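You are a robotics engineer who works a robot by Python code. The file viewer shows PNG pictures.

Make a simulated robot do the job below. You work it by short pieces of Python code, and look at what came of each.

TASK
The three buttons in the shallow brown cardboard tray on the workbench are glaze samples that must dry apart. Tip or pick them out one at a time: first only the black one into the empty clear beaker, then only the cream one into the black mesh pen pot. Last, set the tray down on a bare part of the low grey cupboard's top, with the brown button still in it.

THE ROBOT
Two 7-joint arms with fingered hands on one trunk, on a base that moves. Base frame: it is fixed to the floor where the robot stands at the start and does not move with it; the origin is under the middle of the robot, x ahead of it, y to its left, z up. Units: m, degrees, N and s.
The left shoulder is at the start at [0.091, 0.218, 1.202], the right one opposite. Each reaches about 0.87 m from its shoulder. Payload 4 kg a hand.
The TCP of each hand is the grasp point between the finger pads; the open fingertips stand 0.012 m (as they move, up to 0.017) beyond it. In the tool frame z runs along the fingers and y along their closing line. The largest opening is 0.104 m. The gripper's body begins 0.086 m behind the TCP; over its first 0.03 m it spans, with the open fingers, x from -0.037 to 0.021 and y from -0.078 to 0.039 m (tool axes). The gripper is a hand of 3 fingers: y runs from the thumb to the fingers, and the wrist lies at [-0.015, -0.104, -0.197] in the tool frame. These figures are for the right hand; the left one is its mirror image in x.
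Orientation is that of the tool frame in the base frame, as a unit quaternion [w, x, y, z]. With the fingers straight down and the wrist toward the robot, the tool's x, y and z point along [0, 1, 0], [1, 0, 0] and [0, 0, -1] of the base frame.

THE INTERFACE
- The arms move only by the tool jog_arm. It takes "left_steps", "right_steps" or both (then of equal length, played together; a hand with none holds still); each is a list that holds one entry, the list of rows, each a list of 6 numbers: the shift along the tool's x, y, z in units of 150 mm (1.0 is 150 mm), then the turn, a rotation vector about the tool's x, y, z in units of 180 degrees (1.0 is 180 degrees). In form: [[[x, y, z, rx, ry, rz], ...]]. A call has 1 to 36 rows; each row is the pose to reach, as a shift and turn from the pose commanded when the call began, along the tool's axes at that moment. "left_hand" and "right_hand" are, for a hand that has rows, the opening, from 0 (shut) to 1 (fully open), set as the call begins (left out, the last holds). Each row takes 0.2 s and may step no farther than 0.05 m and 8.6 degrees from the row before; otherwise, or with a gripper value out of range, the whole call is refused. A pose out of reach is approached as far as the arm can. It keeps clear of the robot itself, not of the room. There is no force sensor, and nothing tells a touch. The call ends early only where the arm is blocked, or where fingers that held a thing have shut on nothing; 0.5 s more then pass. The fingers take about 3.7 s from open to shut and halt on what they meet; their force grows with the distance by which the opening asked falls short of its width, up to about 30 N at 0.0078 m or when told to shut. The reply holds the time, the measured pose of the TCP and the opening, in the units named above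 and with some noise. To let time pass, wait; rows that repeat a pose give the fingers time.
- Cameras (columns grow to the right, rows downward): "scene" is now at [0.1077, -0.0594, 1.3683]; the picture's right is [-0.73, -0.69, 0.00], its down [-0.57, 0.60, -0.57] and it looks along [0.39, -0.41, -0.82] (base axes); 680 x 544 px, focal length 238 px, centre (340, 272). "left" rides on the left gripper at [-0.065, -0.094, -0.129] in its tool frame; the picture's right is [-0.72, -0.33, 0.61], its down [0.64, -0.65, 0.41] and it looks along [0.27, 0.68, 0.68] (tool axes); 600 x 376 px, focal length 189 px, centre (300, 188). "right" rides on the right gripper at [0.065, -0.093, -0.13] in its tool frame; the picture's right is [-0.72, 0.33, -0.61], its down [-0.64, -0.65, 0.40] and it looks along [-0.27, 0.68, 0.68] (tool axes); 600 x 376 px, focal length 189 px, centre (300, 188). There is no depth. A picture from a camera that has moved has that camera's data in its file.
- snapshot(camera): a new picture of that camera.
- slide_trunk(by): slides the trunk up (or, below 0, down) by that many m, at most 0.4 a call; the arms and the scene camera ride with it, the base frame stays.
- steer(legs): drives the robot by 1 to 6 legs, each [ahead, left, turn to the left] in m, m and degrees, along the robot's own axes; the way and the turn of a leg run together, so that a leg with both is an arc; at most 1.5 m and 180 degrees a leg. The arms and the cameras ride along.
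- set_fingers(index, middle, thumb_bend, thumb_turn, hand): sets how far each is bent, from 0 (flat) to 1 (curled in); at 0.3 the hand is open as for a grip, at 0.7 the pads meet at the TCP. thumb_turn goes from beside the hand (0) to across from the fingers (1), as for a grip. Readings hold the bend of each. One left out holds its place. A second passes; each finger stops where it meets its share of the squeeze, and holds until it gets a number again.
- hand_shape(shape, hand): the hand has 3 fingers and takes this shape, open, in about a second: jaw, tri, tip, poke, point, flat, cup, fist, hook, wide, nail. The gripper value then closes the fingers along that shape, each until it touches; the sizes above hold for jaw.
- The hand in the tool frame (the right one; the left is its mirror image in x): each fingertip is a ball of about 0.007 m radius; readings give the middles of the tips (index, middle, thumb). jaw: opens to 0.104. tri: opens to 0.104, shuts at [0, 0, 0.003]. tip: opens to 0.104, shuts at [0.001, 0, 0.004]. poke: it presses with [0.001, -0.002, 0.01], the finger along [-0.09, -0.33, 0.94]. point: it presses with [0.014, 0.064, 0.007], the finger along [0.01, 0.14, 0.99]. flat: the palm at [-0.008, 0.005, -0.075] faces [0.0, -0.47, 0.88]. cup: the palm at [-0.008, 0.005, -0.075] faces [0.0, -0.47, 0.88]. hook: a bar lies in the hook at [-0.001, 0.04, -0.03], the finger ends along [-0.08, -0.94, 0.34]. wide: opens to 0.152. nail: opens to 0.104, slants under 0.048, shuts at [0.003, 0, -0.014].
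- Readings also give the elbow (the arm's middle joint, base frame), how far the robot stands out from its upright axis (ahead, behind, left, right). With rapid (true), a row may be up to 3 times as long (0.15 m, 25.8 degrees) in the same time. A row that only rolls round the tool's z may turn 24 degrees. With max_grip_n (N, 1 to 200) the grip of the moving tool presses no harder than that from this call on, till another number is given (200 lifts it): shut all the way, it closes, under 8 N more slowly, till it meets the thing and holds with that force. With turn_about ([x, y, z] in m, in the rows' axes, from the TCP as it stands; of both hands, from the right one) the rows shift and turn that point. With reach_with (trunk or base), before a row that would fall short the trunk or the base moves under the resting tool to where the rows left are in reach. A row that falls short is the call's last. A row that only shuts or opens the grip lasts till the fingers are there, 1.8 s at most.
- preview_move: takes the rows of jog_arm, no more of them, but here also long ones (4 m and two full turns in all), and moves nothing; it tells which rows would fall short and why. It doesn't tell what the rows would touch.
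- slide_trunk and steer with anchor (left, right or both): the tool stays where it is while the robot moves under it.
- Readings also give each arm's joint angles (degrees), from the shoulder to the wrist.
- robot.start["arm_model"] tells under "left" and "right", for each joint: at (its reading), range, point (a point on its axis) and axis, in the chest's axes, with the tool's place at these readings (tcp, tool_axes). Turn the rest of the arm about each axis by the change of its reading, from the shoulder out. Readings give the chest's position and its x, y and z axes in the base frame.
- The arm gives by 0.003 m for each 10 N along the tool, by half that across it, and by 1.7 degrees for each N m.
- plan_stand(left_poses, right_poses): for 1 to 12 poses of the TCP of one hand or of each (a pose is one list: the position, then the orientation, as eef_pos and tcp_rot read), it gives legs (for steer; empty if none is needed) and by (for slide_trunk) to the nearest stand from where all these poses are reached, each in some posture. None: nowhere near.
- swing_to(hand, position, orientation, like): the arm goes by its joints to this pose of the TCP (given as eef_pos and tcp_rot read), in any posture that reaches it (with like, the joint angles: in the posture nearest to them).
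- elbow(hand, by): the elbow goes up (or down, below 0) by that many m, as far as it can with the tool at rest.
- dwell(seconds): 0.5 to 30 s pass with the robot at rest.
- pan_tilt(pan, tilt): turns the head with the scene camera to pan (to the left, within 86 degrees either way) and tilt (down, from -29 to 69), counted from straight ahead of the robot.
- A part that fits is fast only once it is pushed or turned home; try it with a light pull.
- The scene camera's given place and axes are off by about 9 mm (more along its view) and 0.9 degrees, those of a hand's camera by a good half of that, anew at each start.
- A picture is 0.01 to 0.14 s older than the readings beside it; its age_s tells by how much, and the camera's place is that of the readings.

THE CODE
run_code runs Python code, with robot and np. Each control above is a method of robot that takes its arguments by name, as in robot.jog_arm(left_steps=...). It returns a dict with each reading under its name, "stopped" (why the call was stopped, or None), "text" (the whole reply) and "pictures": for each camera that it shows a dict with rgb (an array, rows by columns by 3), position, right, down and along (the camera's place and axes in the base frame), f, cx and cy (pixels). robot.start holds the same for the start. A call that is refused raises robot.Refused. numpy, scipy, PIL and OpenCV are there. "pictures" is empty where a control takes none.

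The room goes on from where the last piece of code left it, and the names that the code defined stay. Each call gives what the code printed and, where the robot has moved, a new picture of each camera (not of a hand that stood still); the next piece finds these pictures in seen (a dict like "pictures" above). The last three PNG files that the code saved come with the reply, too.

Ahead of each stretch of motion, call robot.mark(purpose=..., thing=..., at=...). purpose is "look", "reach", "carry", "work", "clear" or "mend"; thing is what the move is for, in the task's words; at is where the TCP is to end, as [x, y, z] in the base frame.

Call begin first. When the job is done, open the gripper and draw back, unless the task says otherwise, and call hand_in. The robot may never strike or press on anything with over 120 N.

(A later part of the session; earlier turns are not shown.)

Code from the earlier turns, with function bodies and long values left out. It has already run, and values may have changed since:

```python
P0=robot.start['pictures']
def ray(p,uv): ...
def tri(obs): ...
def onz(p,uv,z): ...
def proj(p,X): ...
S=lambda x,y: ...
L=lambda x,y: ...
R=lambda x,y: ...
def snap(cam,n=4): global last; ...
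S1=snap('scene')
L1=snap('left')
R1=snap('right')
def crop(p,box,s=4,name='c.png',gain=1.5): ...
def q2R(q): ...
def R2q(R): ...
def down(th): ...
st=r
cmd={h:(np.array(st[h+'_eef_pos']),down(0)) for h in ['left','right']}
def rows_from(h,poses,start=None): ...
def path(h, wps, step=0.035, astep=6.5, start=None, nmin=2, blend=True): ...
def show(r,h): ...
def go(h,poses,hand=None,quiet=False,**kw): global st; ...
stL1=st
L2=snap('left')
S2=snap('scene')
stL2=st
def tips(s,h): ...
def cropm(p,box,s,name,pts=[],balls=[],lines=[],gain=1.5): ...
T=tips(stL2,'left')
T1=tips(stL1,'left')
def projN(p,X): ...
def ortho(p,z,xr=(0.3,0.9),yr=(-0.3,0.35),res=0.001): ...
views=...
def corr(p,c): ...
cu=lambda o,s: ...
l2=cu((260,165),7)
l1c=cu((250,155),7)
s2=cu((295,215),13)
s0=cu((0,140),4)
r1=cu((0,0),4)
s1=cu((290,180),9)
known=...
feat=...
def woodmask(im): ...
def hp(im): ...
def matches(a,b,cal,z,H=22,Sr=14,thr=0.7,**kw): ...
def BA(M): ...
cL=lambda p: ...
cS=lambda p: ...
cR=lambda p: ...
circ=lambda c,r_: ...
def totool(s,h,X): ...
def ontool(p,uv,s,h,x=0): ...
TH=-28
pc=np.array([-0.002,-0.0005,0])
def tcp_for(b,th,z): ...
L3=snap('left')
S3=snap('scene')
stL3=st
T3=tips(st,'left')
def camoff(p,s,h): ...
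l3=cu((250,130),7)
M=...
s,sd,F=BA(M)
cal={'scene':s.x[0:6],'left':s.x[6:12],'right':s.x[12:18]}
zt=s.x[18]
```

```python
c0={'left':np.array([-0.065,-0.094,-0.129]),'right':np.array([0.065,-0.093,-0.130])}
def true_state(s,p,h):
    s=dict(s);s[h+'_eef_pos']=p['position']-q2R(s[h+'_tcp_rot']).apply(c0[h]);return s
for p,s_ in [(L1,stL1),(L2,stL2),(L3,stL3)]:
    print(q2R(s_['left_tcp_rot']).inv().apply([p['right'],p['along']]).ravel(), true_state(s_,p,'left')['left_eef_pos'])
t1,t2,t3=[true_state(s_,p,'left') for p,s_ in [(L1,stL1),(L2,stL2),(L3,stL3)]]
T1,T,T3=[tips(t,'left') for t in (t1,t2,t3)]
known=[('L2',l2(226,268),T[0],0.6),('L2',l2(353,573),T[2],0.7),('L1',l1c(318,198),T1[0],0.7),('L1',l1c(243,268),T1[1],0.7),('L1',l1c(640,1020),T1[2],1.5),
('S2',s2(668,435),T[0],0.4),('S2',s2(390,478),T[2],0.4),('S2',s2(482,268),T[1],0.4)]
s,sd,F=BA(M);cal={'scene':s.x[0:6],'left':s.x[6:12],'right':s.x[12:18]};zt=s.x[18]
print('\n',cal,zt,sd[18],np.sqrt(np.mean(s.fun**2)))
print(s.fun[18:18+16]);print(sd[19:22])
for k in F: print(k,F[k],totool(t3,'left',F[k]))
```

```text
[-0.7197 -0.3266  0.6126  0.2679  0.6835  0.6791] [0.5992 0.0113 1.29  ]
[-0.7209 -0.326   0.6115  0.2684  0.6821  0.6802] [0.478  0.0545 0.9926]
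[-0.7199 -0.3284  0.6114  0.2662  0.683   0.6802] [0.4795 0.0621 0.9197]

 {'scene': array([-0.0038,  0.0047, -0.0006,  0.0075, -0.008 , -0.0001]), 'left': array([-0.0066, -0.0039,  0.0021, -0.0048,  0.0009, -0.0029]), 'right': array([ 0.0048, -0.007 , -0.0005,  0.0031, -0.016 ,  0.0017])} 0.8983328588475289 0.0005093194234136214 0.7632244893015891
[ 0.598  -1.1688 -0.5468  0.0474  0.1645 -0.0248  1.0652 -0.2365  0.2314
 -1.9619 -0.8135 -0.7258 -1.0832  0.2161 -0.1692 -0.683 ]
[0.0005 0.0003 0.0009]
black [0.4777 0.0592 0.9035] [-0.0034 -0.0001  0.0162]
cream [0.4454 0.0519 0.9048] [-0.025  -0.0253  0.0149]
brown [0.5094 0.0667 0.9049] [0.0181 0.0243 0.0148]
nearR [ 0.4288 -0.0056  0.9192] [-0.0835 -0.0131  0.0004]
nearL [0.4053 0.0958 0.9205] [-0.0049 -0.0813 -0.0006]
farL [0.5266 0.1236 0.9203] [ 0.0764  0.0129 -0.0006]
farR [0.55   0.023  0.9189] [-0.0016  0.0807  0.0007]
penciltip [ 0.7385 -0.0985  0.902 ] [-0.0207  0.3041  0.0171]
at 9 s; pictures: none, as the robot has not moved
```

```python
p,Rr=cmd['left'];d=Rr.apply([-0.0014,0.0003,0])
go('left',[(p+d*k+[0,0,-z],Rr) for k,z in [(0.6,0.005),(1,0.012),(1,0.018),(1,0.022),(1,0.0245),(1,0.0255)]])
L4=snap('left');t4=true_state(st,L4,'left');print(t4['left_eef_pos'],totool(t4,'left',F['black']))
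cropm(cL(L4),(250,150,400,300),8,'a.png',balls=[(t,0.007) for t in tips(t4,'left')],lines=[circ(F[k],0.0105) for k in ['black','cream']])
```

```text
t 10.4 stopped None
  eef_pos [0.4802, 0.0608, 0.896]
  tcp_rot [0.001, 0.857, 0.515, 0.002]
  opening 0.0332
  shape nail
  bend [0.7, 0.93, 0.5, 1.0]
  fingertips [[-0.002, 0.0228, -0.0139], [0.0094, -0.0041, -0.0469], [-0.0016, -0.0238, -0.0149]]
  joint angles [38.1, 45.6, -46.2, 127.4, 36.7, -79.6, 44.1]
  elbow [0.2784, 0.4161, 1.0159]
  cmd [0.4786 0.0599 0.8915] err [0.0016 0.0009 0.0045] ang [ 0.0198 -0.2555  0.0061] chest [0.0026, -0.0015, 1.1792]
[0.4825 0.0603 0.8966] [-0.0032 -0.0036 -0.0069]
at 10 s; pictures: scene, left, a.png
```

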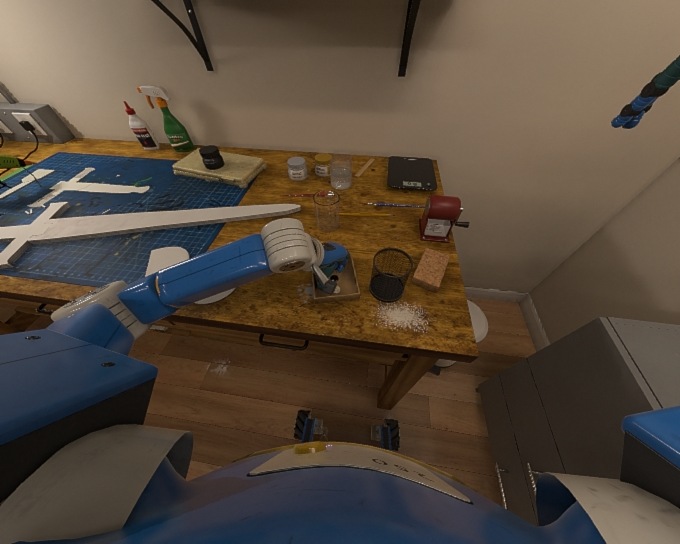

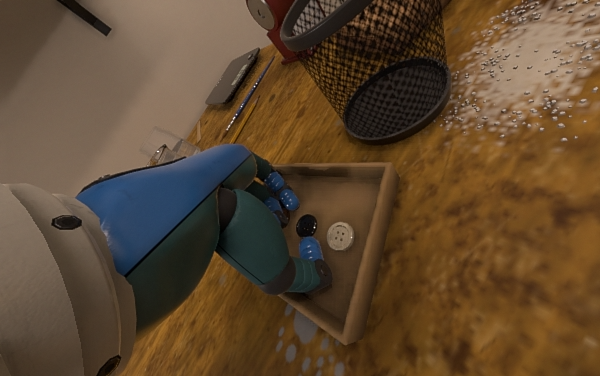

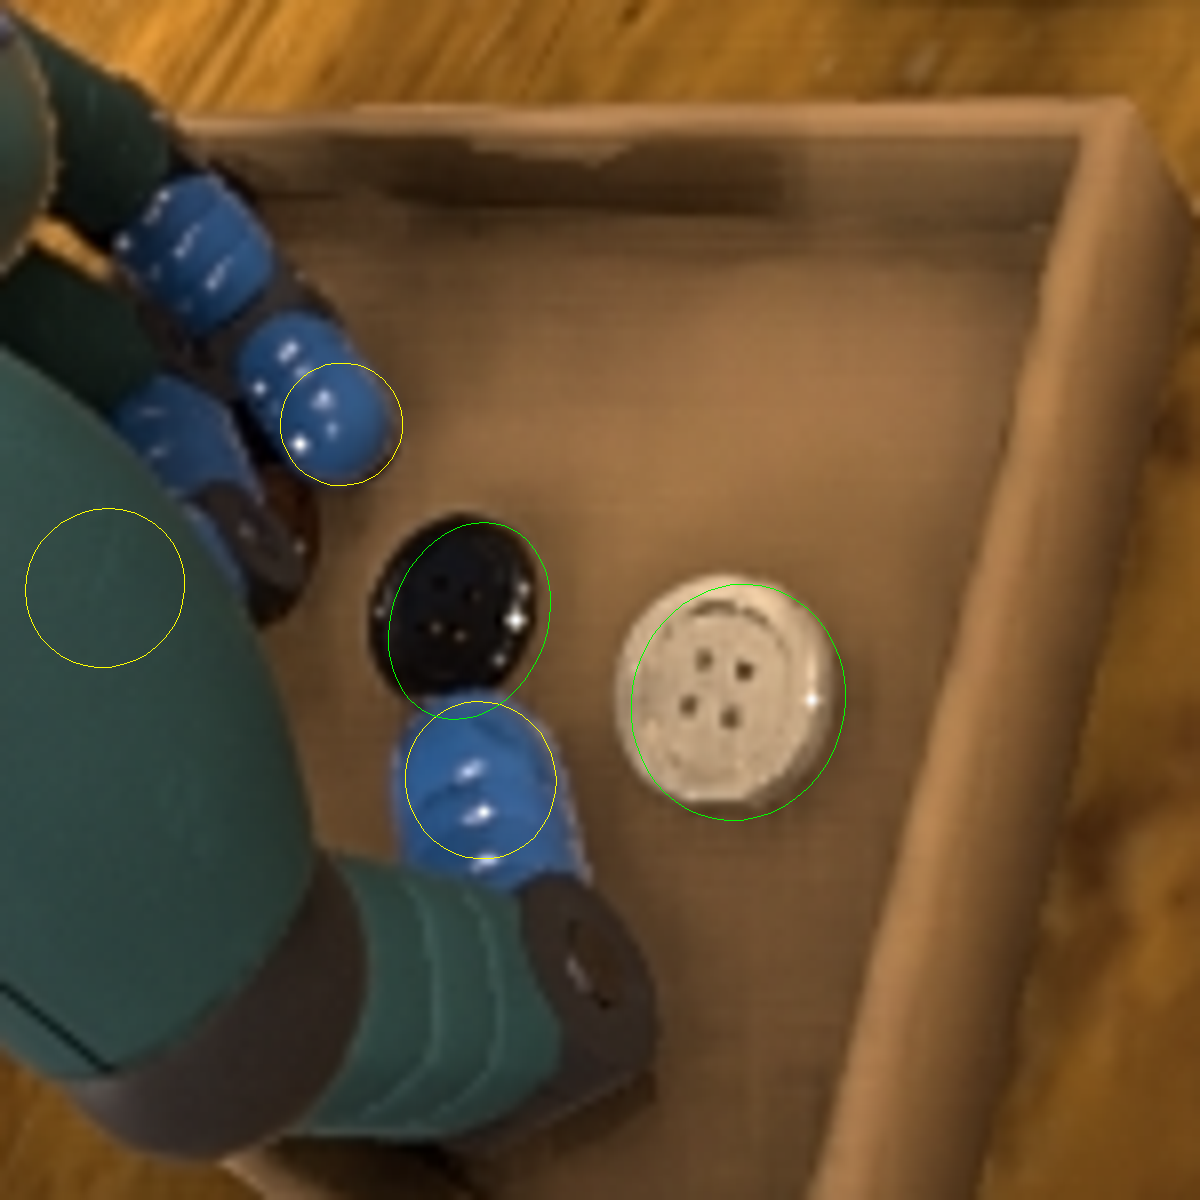

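```python
p,Rr=cmd['left']
go('left',[(p+[0,0,0.002],Rr),(p+[0,0,0.002],Rr)],hand=0.0,max_grip_n=5)
L5=snap('left');t5=true_state(st,L5,'left');print(t5['left_eef_pos'])
cropm(cL(L5),(250,150,400,300),8,'a.png',balls=[(t,0.007) for t in tips(t5,'left')])
```

```text
t 11.3 stopped None
  eef_pos [0.4802, 0.0606, 0.8963]
  tcp_rot [0.0, 0.857, 0.515, 0.001]
  opening 0.0196
  shape nail
  bend [0.73, 0.93, 0.5, 1.0]
  fingertips [[-0.0028, 0.015, -0.0139], [0.0094, -0.0041, -0.0469], [-0.002, -0.0182, -0.0155]]
  joint angles [38.3, 45.5, -46.2, 127.3, 37.0, -79.9, 44.1]
  elbow [0.2811, 0.4143, 1.0189]
  cmd [0.4786 0.0599 0.8935] err [0.0016 0.0007 0.0028] ang [ 0.059  -0.0982  0.0061] chest [0.0026, -0.0014, 1.1791]
[0.4812 0.0619 0.8975]
at 11 s; pictures: scene, left, a.png
```

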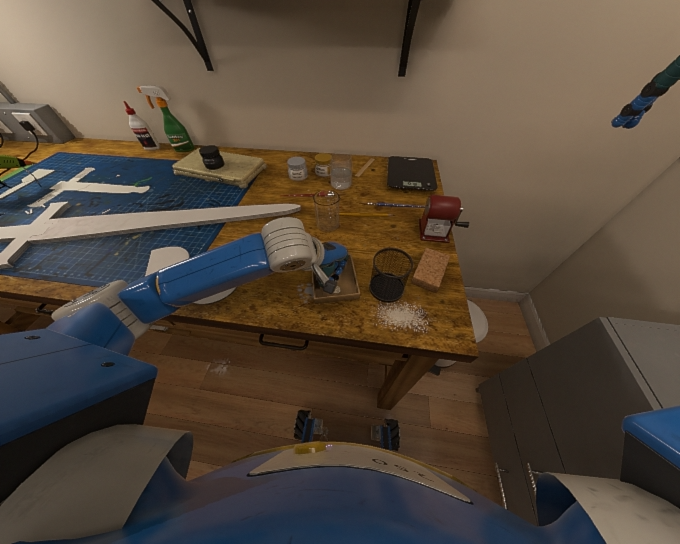

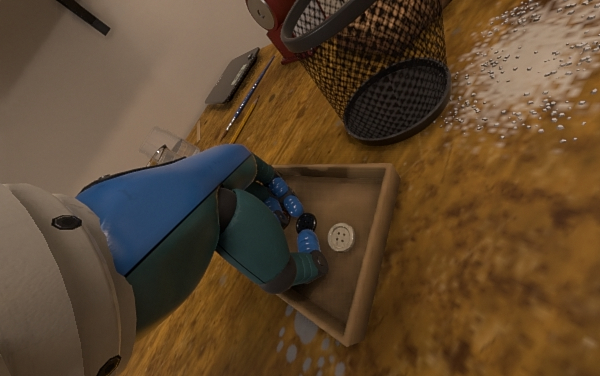

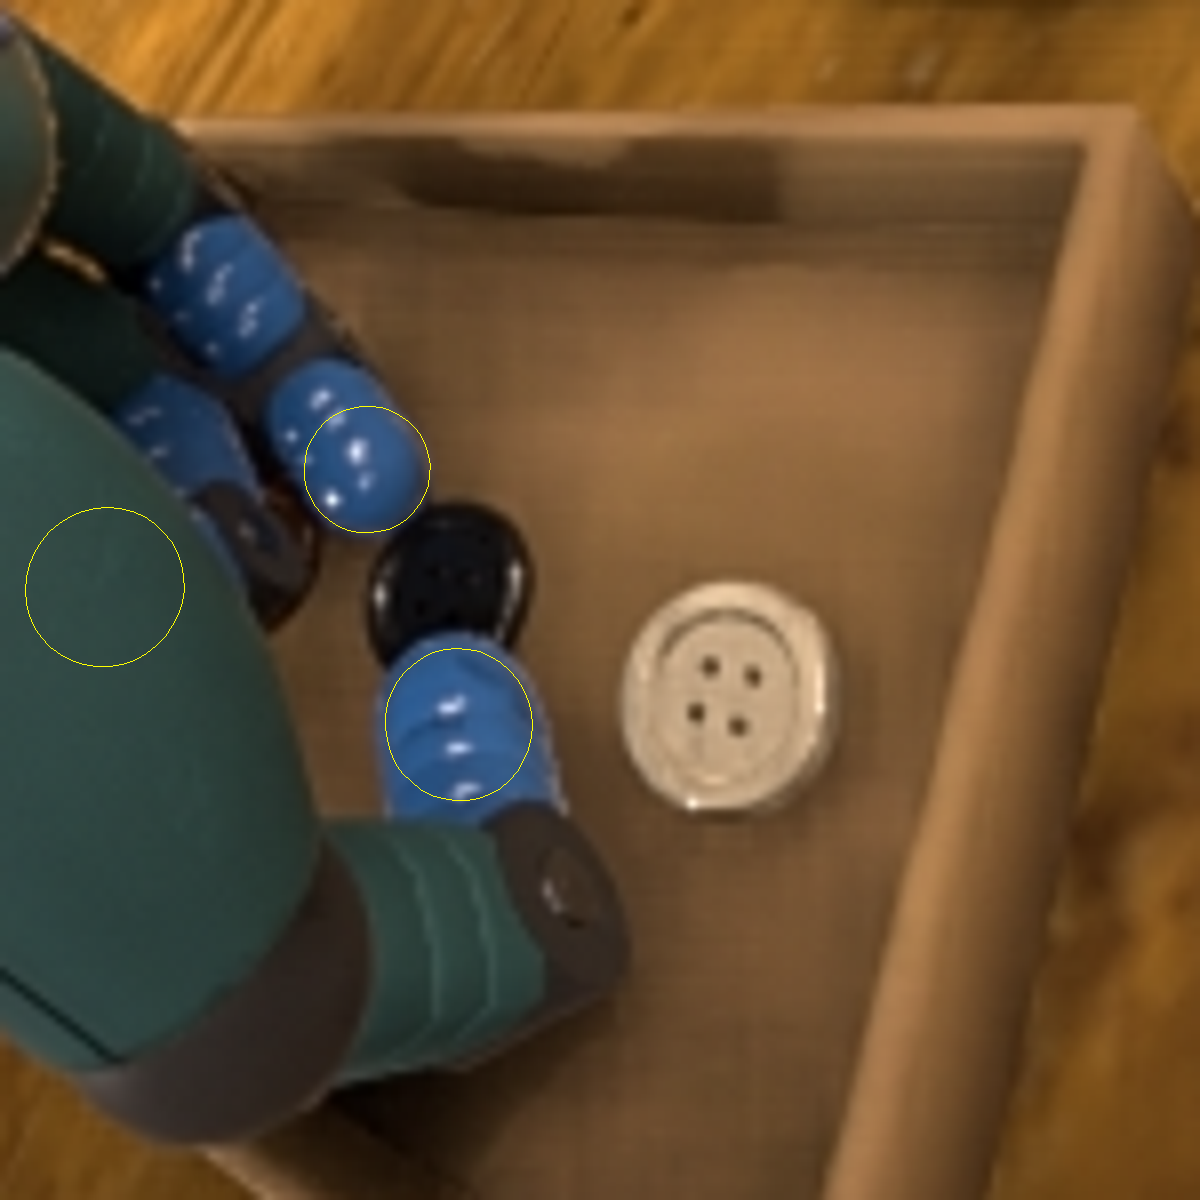

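```python
bk,e=tri([(cS(P0['scene']),s0(317,490)),(cL(L1),l1c(643,696)),(cR(R1),r1(397,200)),(cS(S1),s1(329,162))]);print('beaker',bk,e)
robot.mark(purpose='carry',thing='black button',at=[float(bk[0]),float(bk[1]),1.0])
p,Rr=cmd['left']
go('left',[(p+[0,0,z],Rr) for z in [0.005,0.012,0.02,0.028,0.036,0.044]])
L6=snap('left');S6=snap('scene');st6=st
cropm(cL(L6),(250,150,400,300),8,'a.png',balls=[(t,0.007) for t in tips(st,'left')])
cropm(cS(S1),(300,175,360,245),14,'b.png',lines=[circ(bk,0.035),circ([bk[0],bk[1],zt],0.033)])
cropm(cL(L1),(315,225,385,285),14,'c.png',lines=[circ(bk,0.035),circ([bk[0],bk[1],zt],0.033)])
```

```text
beaker [0.6786 0.0994 0.9939] [np.float64(0.0002), np.float64(0.0008), np.float64(0.0008), np.float64(0.0004)]
t 13.7 stopped None
  eef_pos [0.479, 0.0617, 0.9385]
  tcp_rot [-0.001, 0.857, 0.515, 0.0]
  opening 0.0152
  shape nail
  bend [0.73, 1.0, 0.5, 1.0]
  fingertips [[-0.0023, 0.0148, -0.0128], [0.0089, -0.0035, -0.0571], [-0.0014, -0.0161, -0.0152]]
  joint angles [42.1, 46.0, -42.7, 129.5, 42.4, -84.9, 44.8]
  elbow [0.2961, 0.4123, 1.035]
  cmd [0.4786 0.0599 0.9375] err [0.0004 0.0018 0.001 ] ang [0.0982 0.059  0.0061] chest [0.003, -0.0012, 1.1791]
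at 14 s; pictures: scene, left, a.png, b.png, c.png
```

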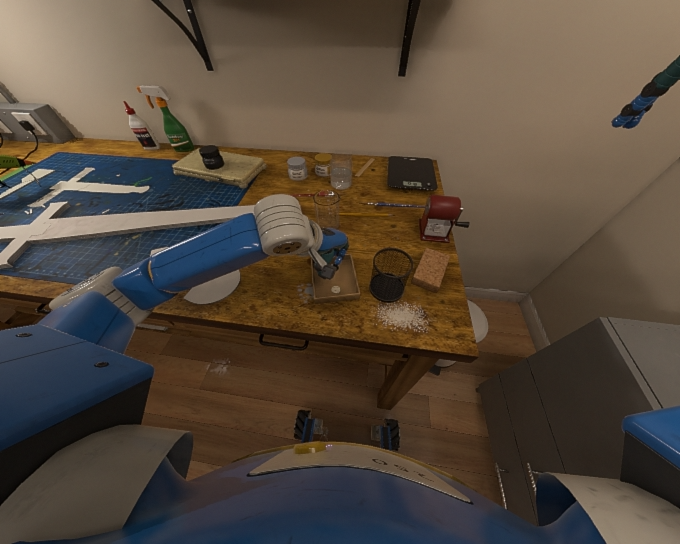

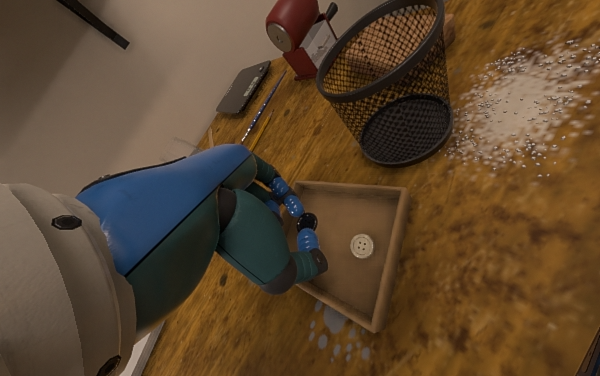

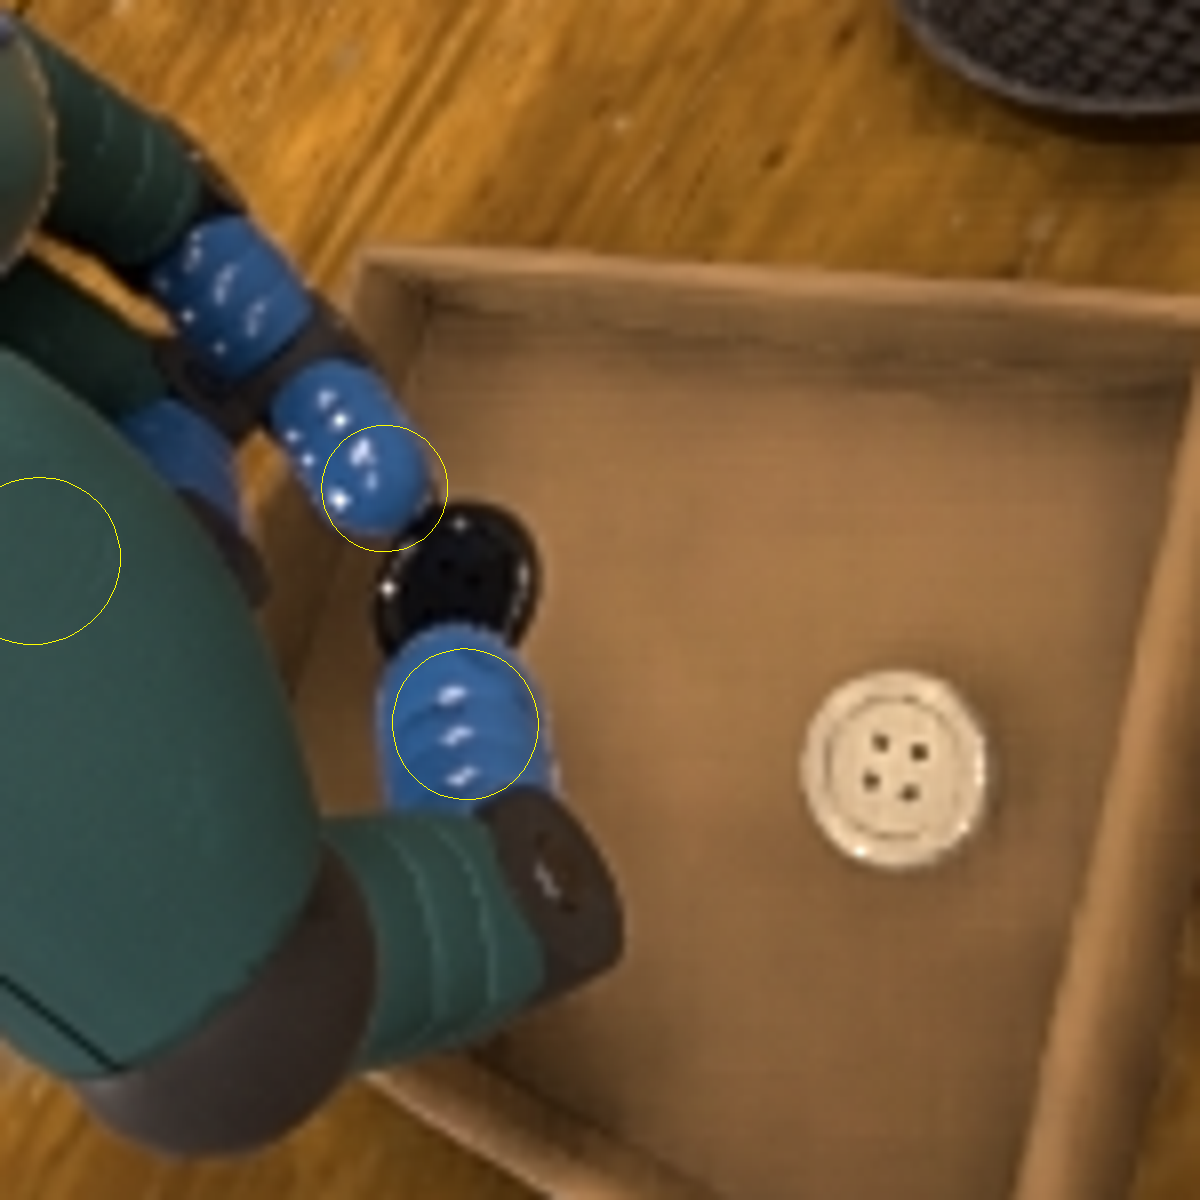

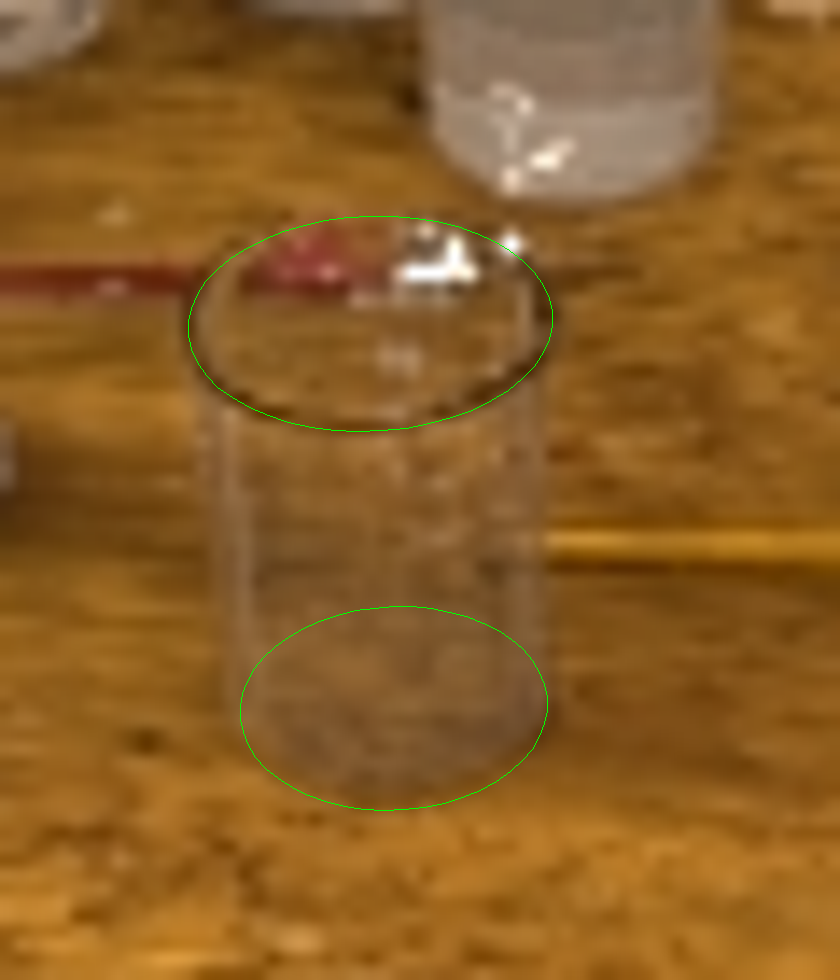

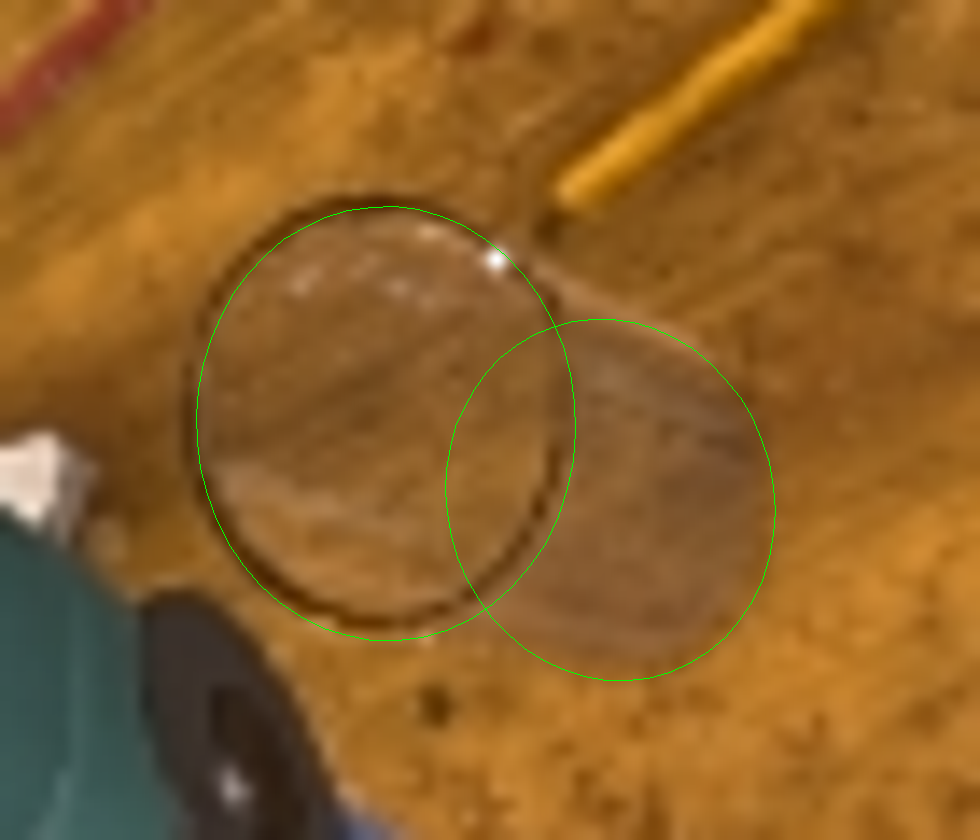

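```python
tb=tcp_for(bk,TH,0.998)+[0,-0.001,0]
go('left',path('left',[([0.52,0.068,1.005],down(TH)),([0.58,0.08,1.025],down(TH)),(tb+[-0.012,-0.002,0.02],down(TH)),(tb,down(TH))],step=0.022))
L7=snap('left');S7=snap('scene')
cropm(cL(L7),(220,130,440,340),5,'a.png',balls=[(t,0.007) for t in tips(st,'left')],lines=[circ(bk,0.035),circ([bk[0],bk[1],zt],0.033)])
cropm(cS(S7),(280,150,380,250),10,'b.png',lines=[circ(bk,0.035)])
```

```text
t 17.0 stopped None
  eef_pos [0.6813, 0.0989, 1.0]
  tcp_rot [-0.002, 0.857, 0.515, -0.001]
  opening 0.0152
  shape nail
  bend [0.73, 1.0, 0.5, 1.0]
  fingertips [[-0.0023, 0.0148, -0.0128], [0.0089, -0.0035, -0.0571], [-0.0014, -0.0161, -0.0152]]
  joint angles [60.3, 39.9, -38.0, 86.1, 57.2, -75.1, 17.4]
  elbow [0.3619, 0.3625, 1.0948]
  cmd [0.6799 0.0999 0.998 ] err [ 0.0014 -0.001   0.002 ] ang [0.1375 0.2163 0.0061] chest [0.0036, -0.0013, 1.1793]
at 17 s; pictures: scene, left, a.png, b.png
```

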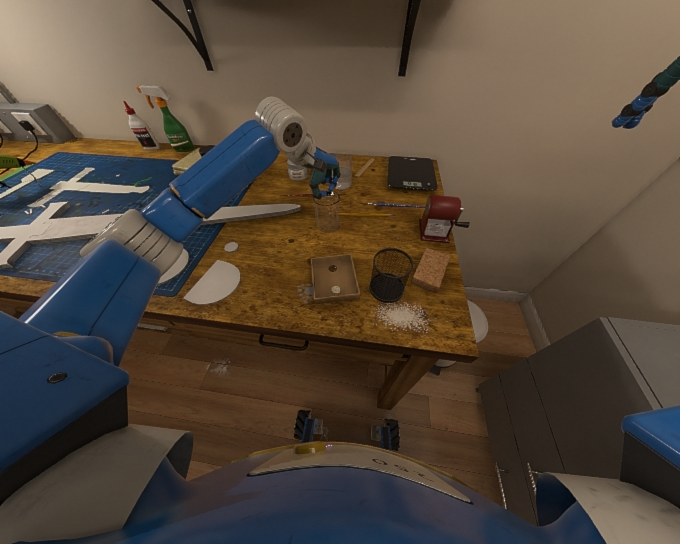

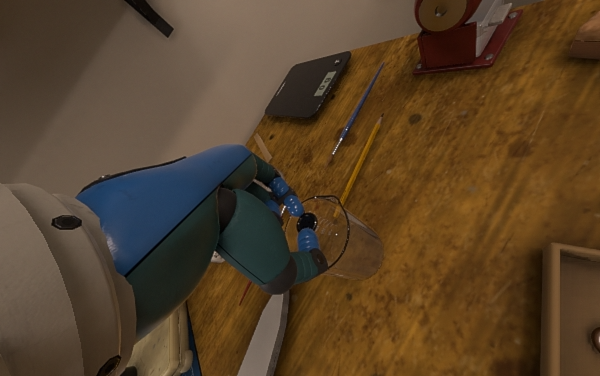

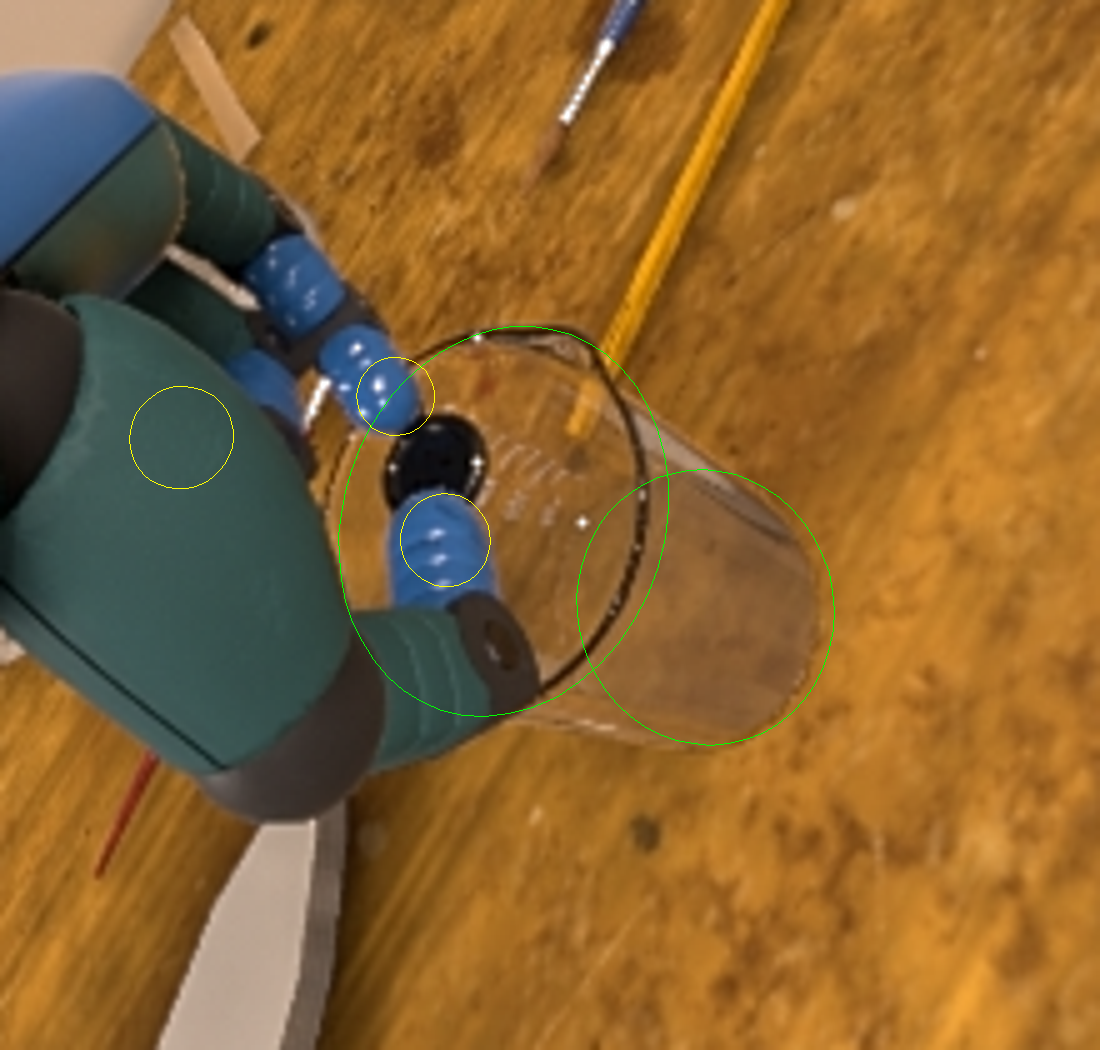

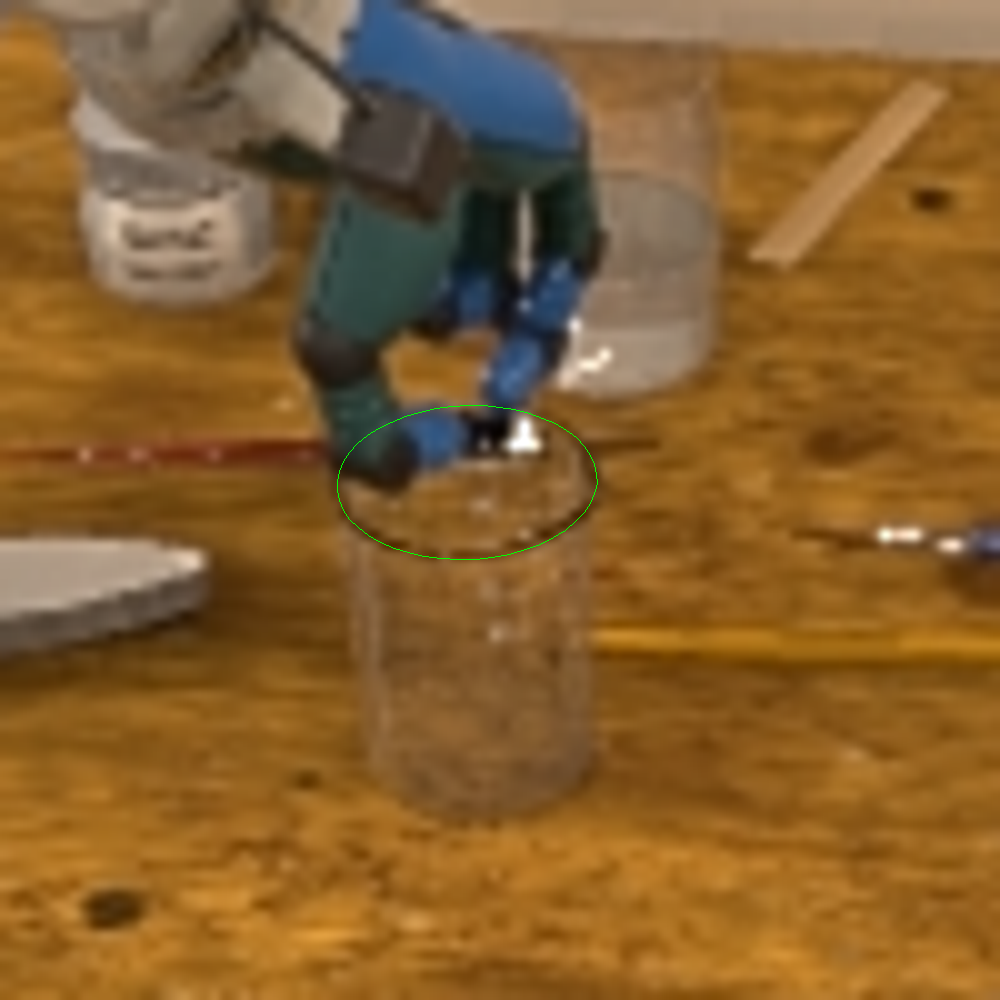

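```python
robot.mark(purpose='clear',thing='black button',at=list(map(float,cmd['left'][0])))
go('left',[cmd['left']],hand=0.31)
L8=snap('left');S8=snap('scene')
cropm(cL(L8),(220,130,440,340),5,'a.png')
cropm(cS(S8),(290,180,430,320),9,'b.png',pts=[F[k] for k in F])
```

```text
t 18.1 stopped None
  eef_pos [0.6812, 0.099, 0.9999]
  tcp_rot [-0.001, 0.857, 0.515, -0.001]
  opening 0.0313
  shape nail
  bend [0.69, 0.94, 0.5, 1.0]
  fingertips [[-0.0019, 0.0237, -0.0132], [0.0088, -0.0033, -0.0474], [-0.0029, -0.0243, -0.0155]]
  joint angles [60.3, 40.0, -38.0, 86.2, 57.1, -75.1, 17.5]
  elbow [0.3619, 0.3625, 1.0948]
  cmd [0.6799 0.0999 0.998 ] err [ 0.0013 -0.0009  0.0019] ang [0.0392 0.1573 0.0061] chest [0.0036, -0.0013, 1.1793]
at 18 s; pictures: scene, left, a.png, b.png
```

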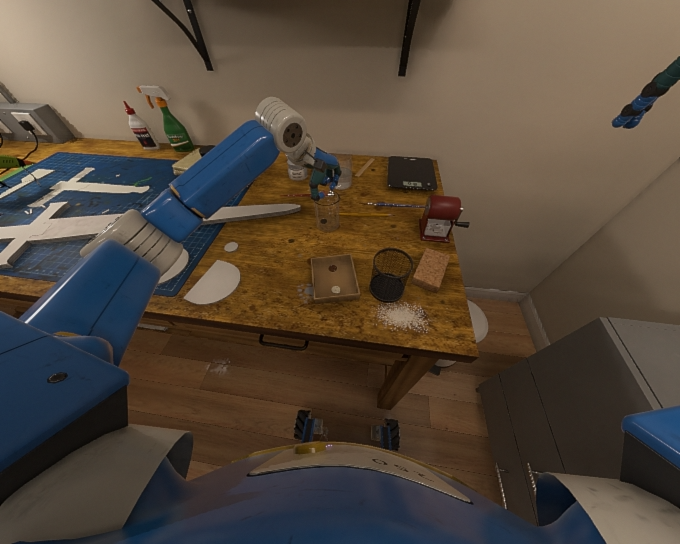

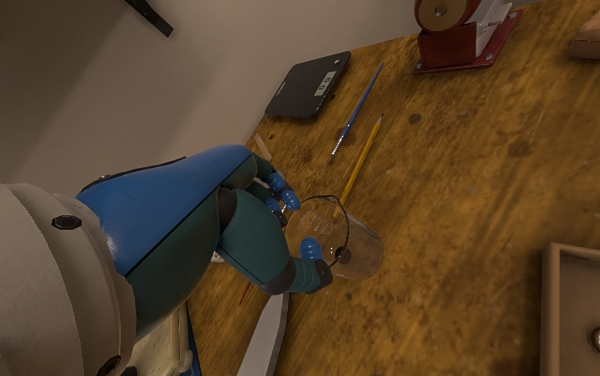

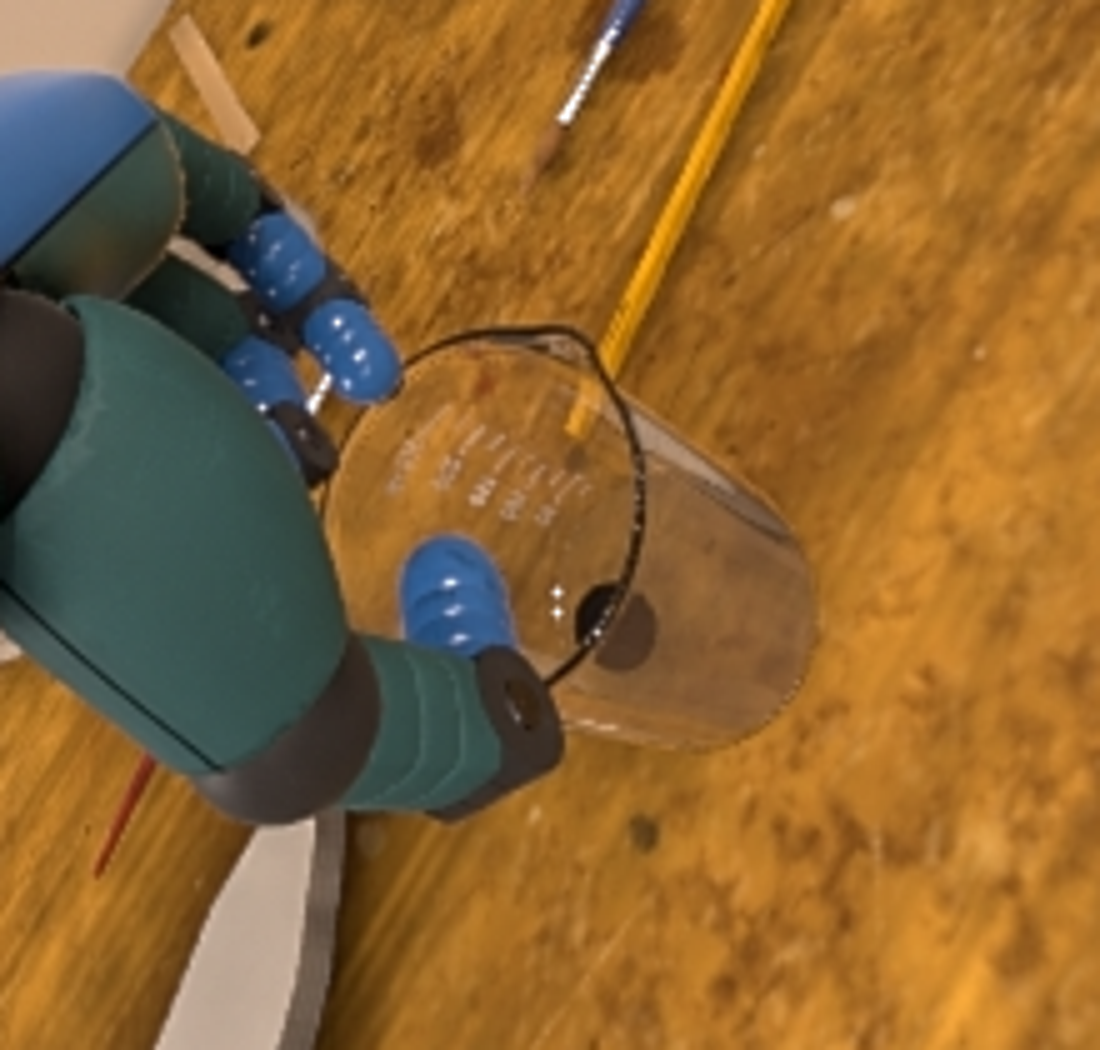

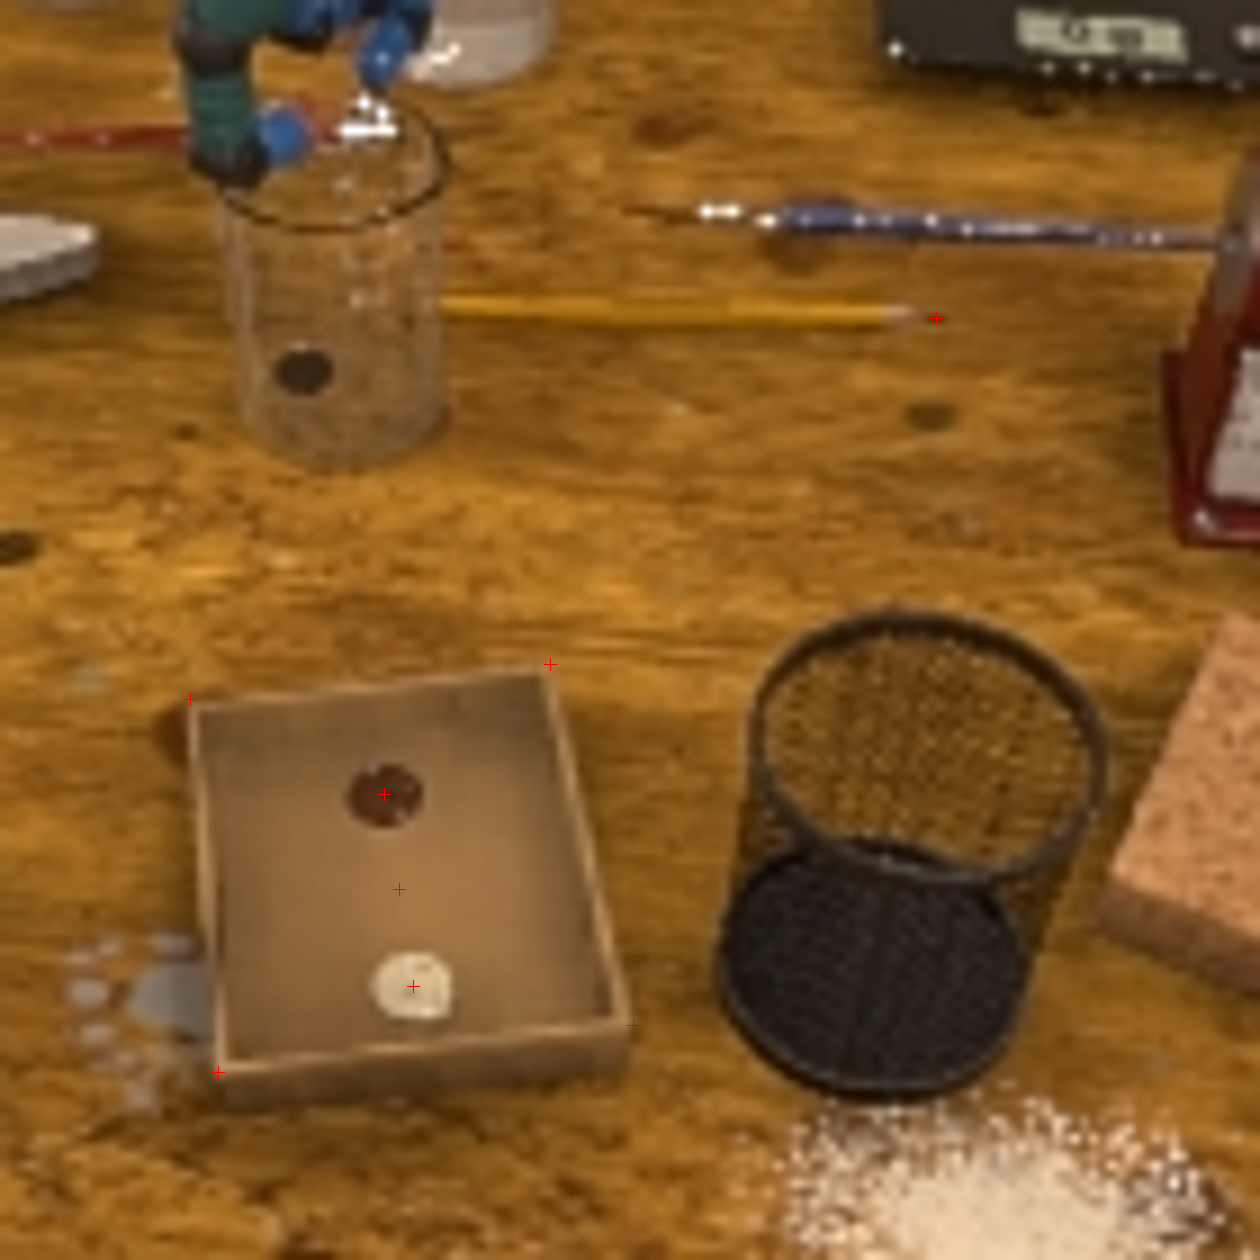

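```python
print('black now',tri([(cL(L8),(220+616/5,130+627/5)),(cS(S8),s1(304,372))]))
tc=np.mean([F[k] for k in ['nearL','nearR','farL','farR']],0)
u=(F['farL']+F['farR']-F['nearL']-F['nearR']);u[2]=0;u/=np.linalg.norm(u);v=np.array([-u[1],u[0],0])
uvof=lambda X:np.array([(X-tc)@u,(X-tc)@v,X[2]])
xy=lambda a,b,z:np.r_[(tc+a*u+b*v)[:2],z]
print(tc,np.degrees(np.arctan2(u[1],u[0])),{k:uvof(F[k]) for k in F})
TP=-45
hv=xy(-0.046,0,0.945)
ps=path('left',[([0.62,0.088,1.015],down(-31)),([0.50,0.064,0.99],down(-40)),(hv,down(TP))],step=0.032)
print(robot.preview_move(left_steps=[rows_from('left',ps+[(xy(-0.053,0,0.912),down(TP))])])['text'])
```

```text
black now (array([0.6913, 0.1152, 0.9026]), [np.float64(0.0005), np.float64(0.0005)])
[0.4777 0.0592 0.9197] 13.080592227429635 {'black': array([ 0.0001, -0.    ,  0.9035]), 'cream': array([-0.0331,  0.0002,  0.9048]), 'brown': array([0.0326, 0.0002, 0.9049]), 'nearR': array([-0.0622, -0.052 ,  0.9192]), 'nearL': array([-0.0622,  0.052 ,  0.9205]), 'farL': array([0.0622, 0.0517, 0.9203]), 'farR': array([ 0.0623, -0.0517,  0.9189]), 'penciltip': array([ 0.2184, -0.2126,  0.902 ])}
every row is in reach
left fingertips at the last pose, as now bent (base frame): [[0.442, 0.03, 0.926], [0.431, 0.057, 0.961], [0.409, 0.063, 0.928]]
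at 18 s; pictures: scene
```

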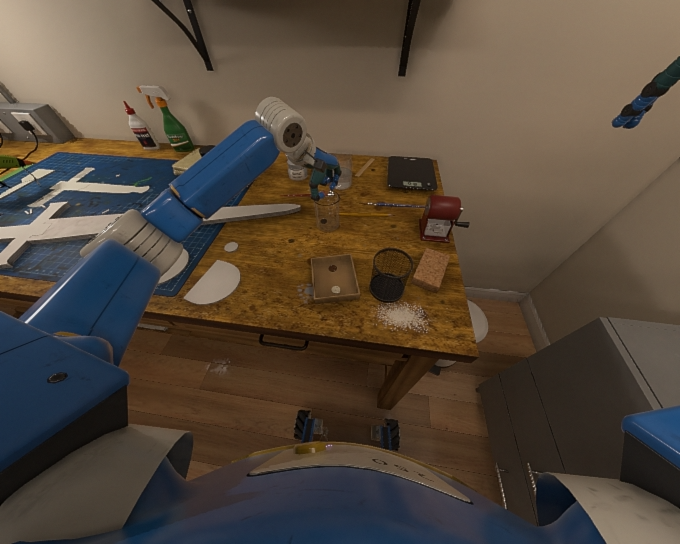

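```python
robot.mark(purpose='reach',thing='cream button',at=list(map(float,xy(-0.053,0,0.913))))
go('left',ps)
st=robot.hand_shape(shape='poke',hand='left');show(st,'left')
L9=snap('left');S9=snap('scene');R9=snap('right');st9=st
box=[F[k] for k in ['nearL','nearR','farR','farL','nearL']]
cropm(cL(L9),(230,130,430,330),6,'a.png',balls=[(t,0.0065) for t in tips(true_state(st,L9,'left'),'left')],lines=[circ(F['cream'],0.0105),box])
cropm(cS(S9),(285,225,385,325),10,'b.png',balls=[(t,0.0065) for t in tips(st,'left')],lines=[box])
print([uvof(t) for t in tips(st,'left')],true_state(st,L9,'left')['left_eef_pos'])
```

```text
t 20.8 stopped None
  eef_pos [0.4355, 0.0514, 0.9474]
  tcp_rot [-0.001, 0.924, 0.383, 0.002]
  opening 0.0316
  shape nail
  bend [0.69, 0.93, 0.5, 1.0]
  fingertips [[-0.0019, 0.0237, -0.0132], [0.0088, -0.0033, -0.0474], [-0.0029, -0.0243, -0.0155]]
  joint angles [40.2, 48.1, -41.0, 134.7, 50.9, -80.5, 31.8]
  elbow [0.2858, 0.4281, 1.0331]
  cmd [0.4329 0.0488 0.945 ] err [0.0026 0.0026 0.0024] ang [ 0.1935 -0.1678  0.0282] chest [0.003, -0.0012, 1.1793]
t 22.4 stopped None
  eef_pos [0.4354, 0.0514, 0.9477]
  tcp_rot [-0.002, 0.924, 0.383, 0.002]
  opening 0.0
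  shape poke
  bend [0.66, 0.89, 1.0, 0.95]
  fingertips [[-0.0015, 0.0067, 0.0047], [0.0095, -0.0028, -0.0413], [-0.0098, 0.0008, -0.0398]]
  joint angles [40.3, 48.1, -41.0, 134.7, 51.0, -80.6, 31.8]
  elbow [0.2844, 0.4256, 1.0357]
  cmd [0.4329 0.0488 0.945 ] err [0.0025 0.0026 0.0027] ang [ 0.2994 -0.124   0.0282] chest [0.003, -0.0012, 1.1793]
[array([-0.0407, -0.0045,  0.943 ]), array([-0.0365,  0.0092,  0.9891]), array([-0.051 , -0.0041,  0.9874])] [0.4359 0.0495 0.9455]
at 22 s; pictures: scene, left, a.png, b.png
```

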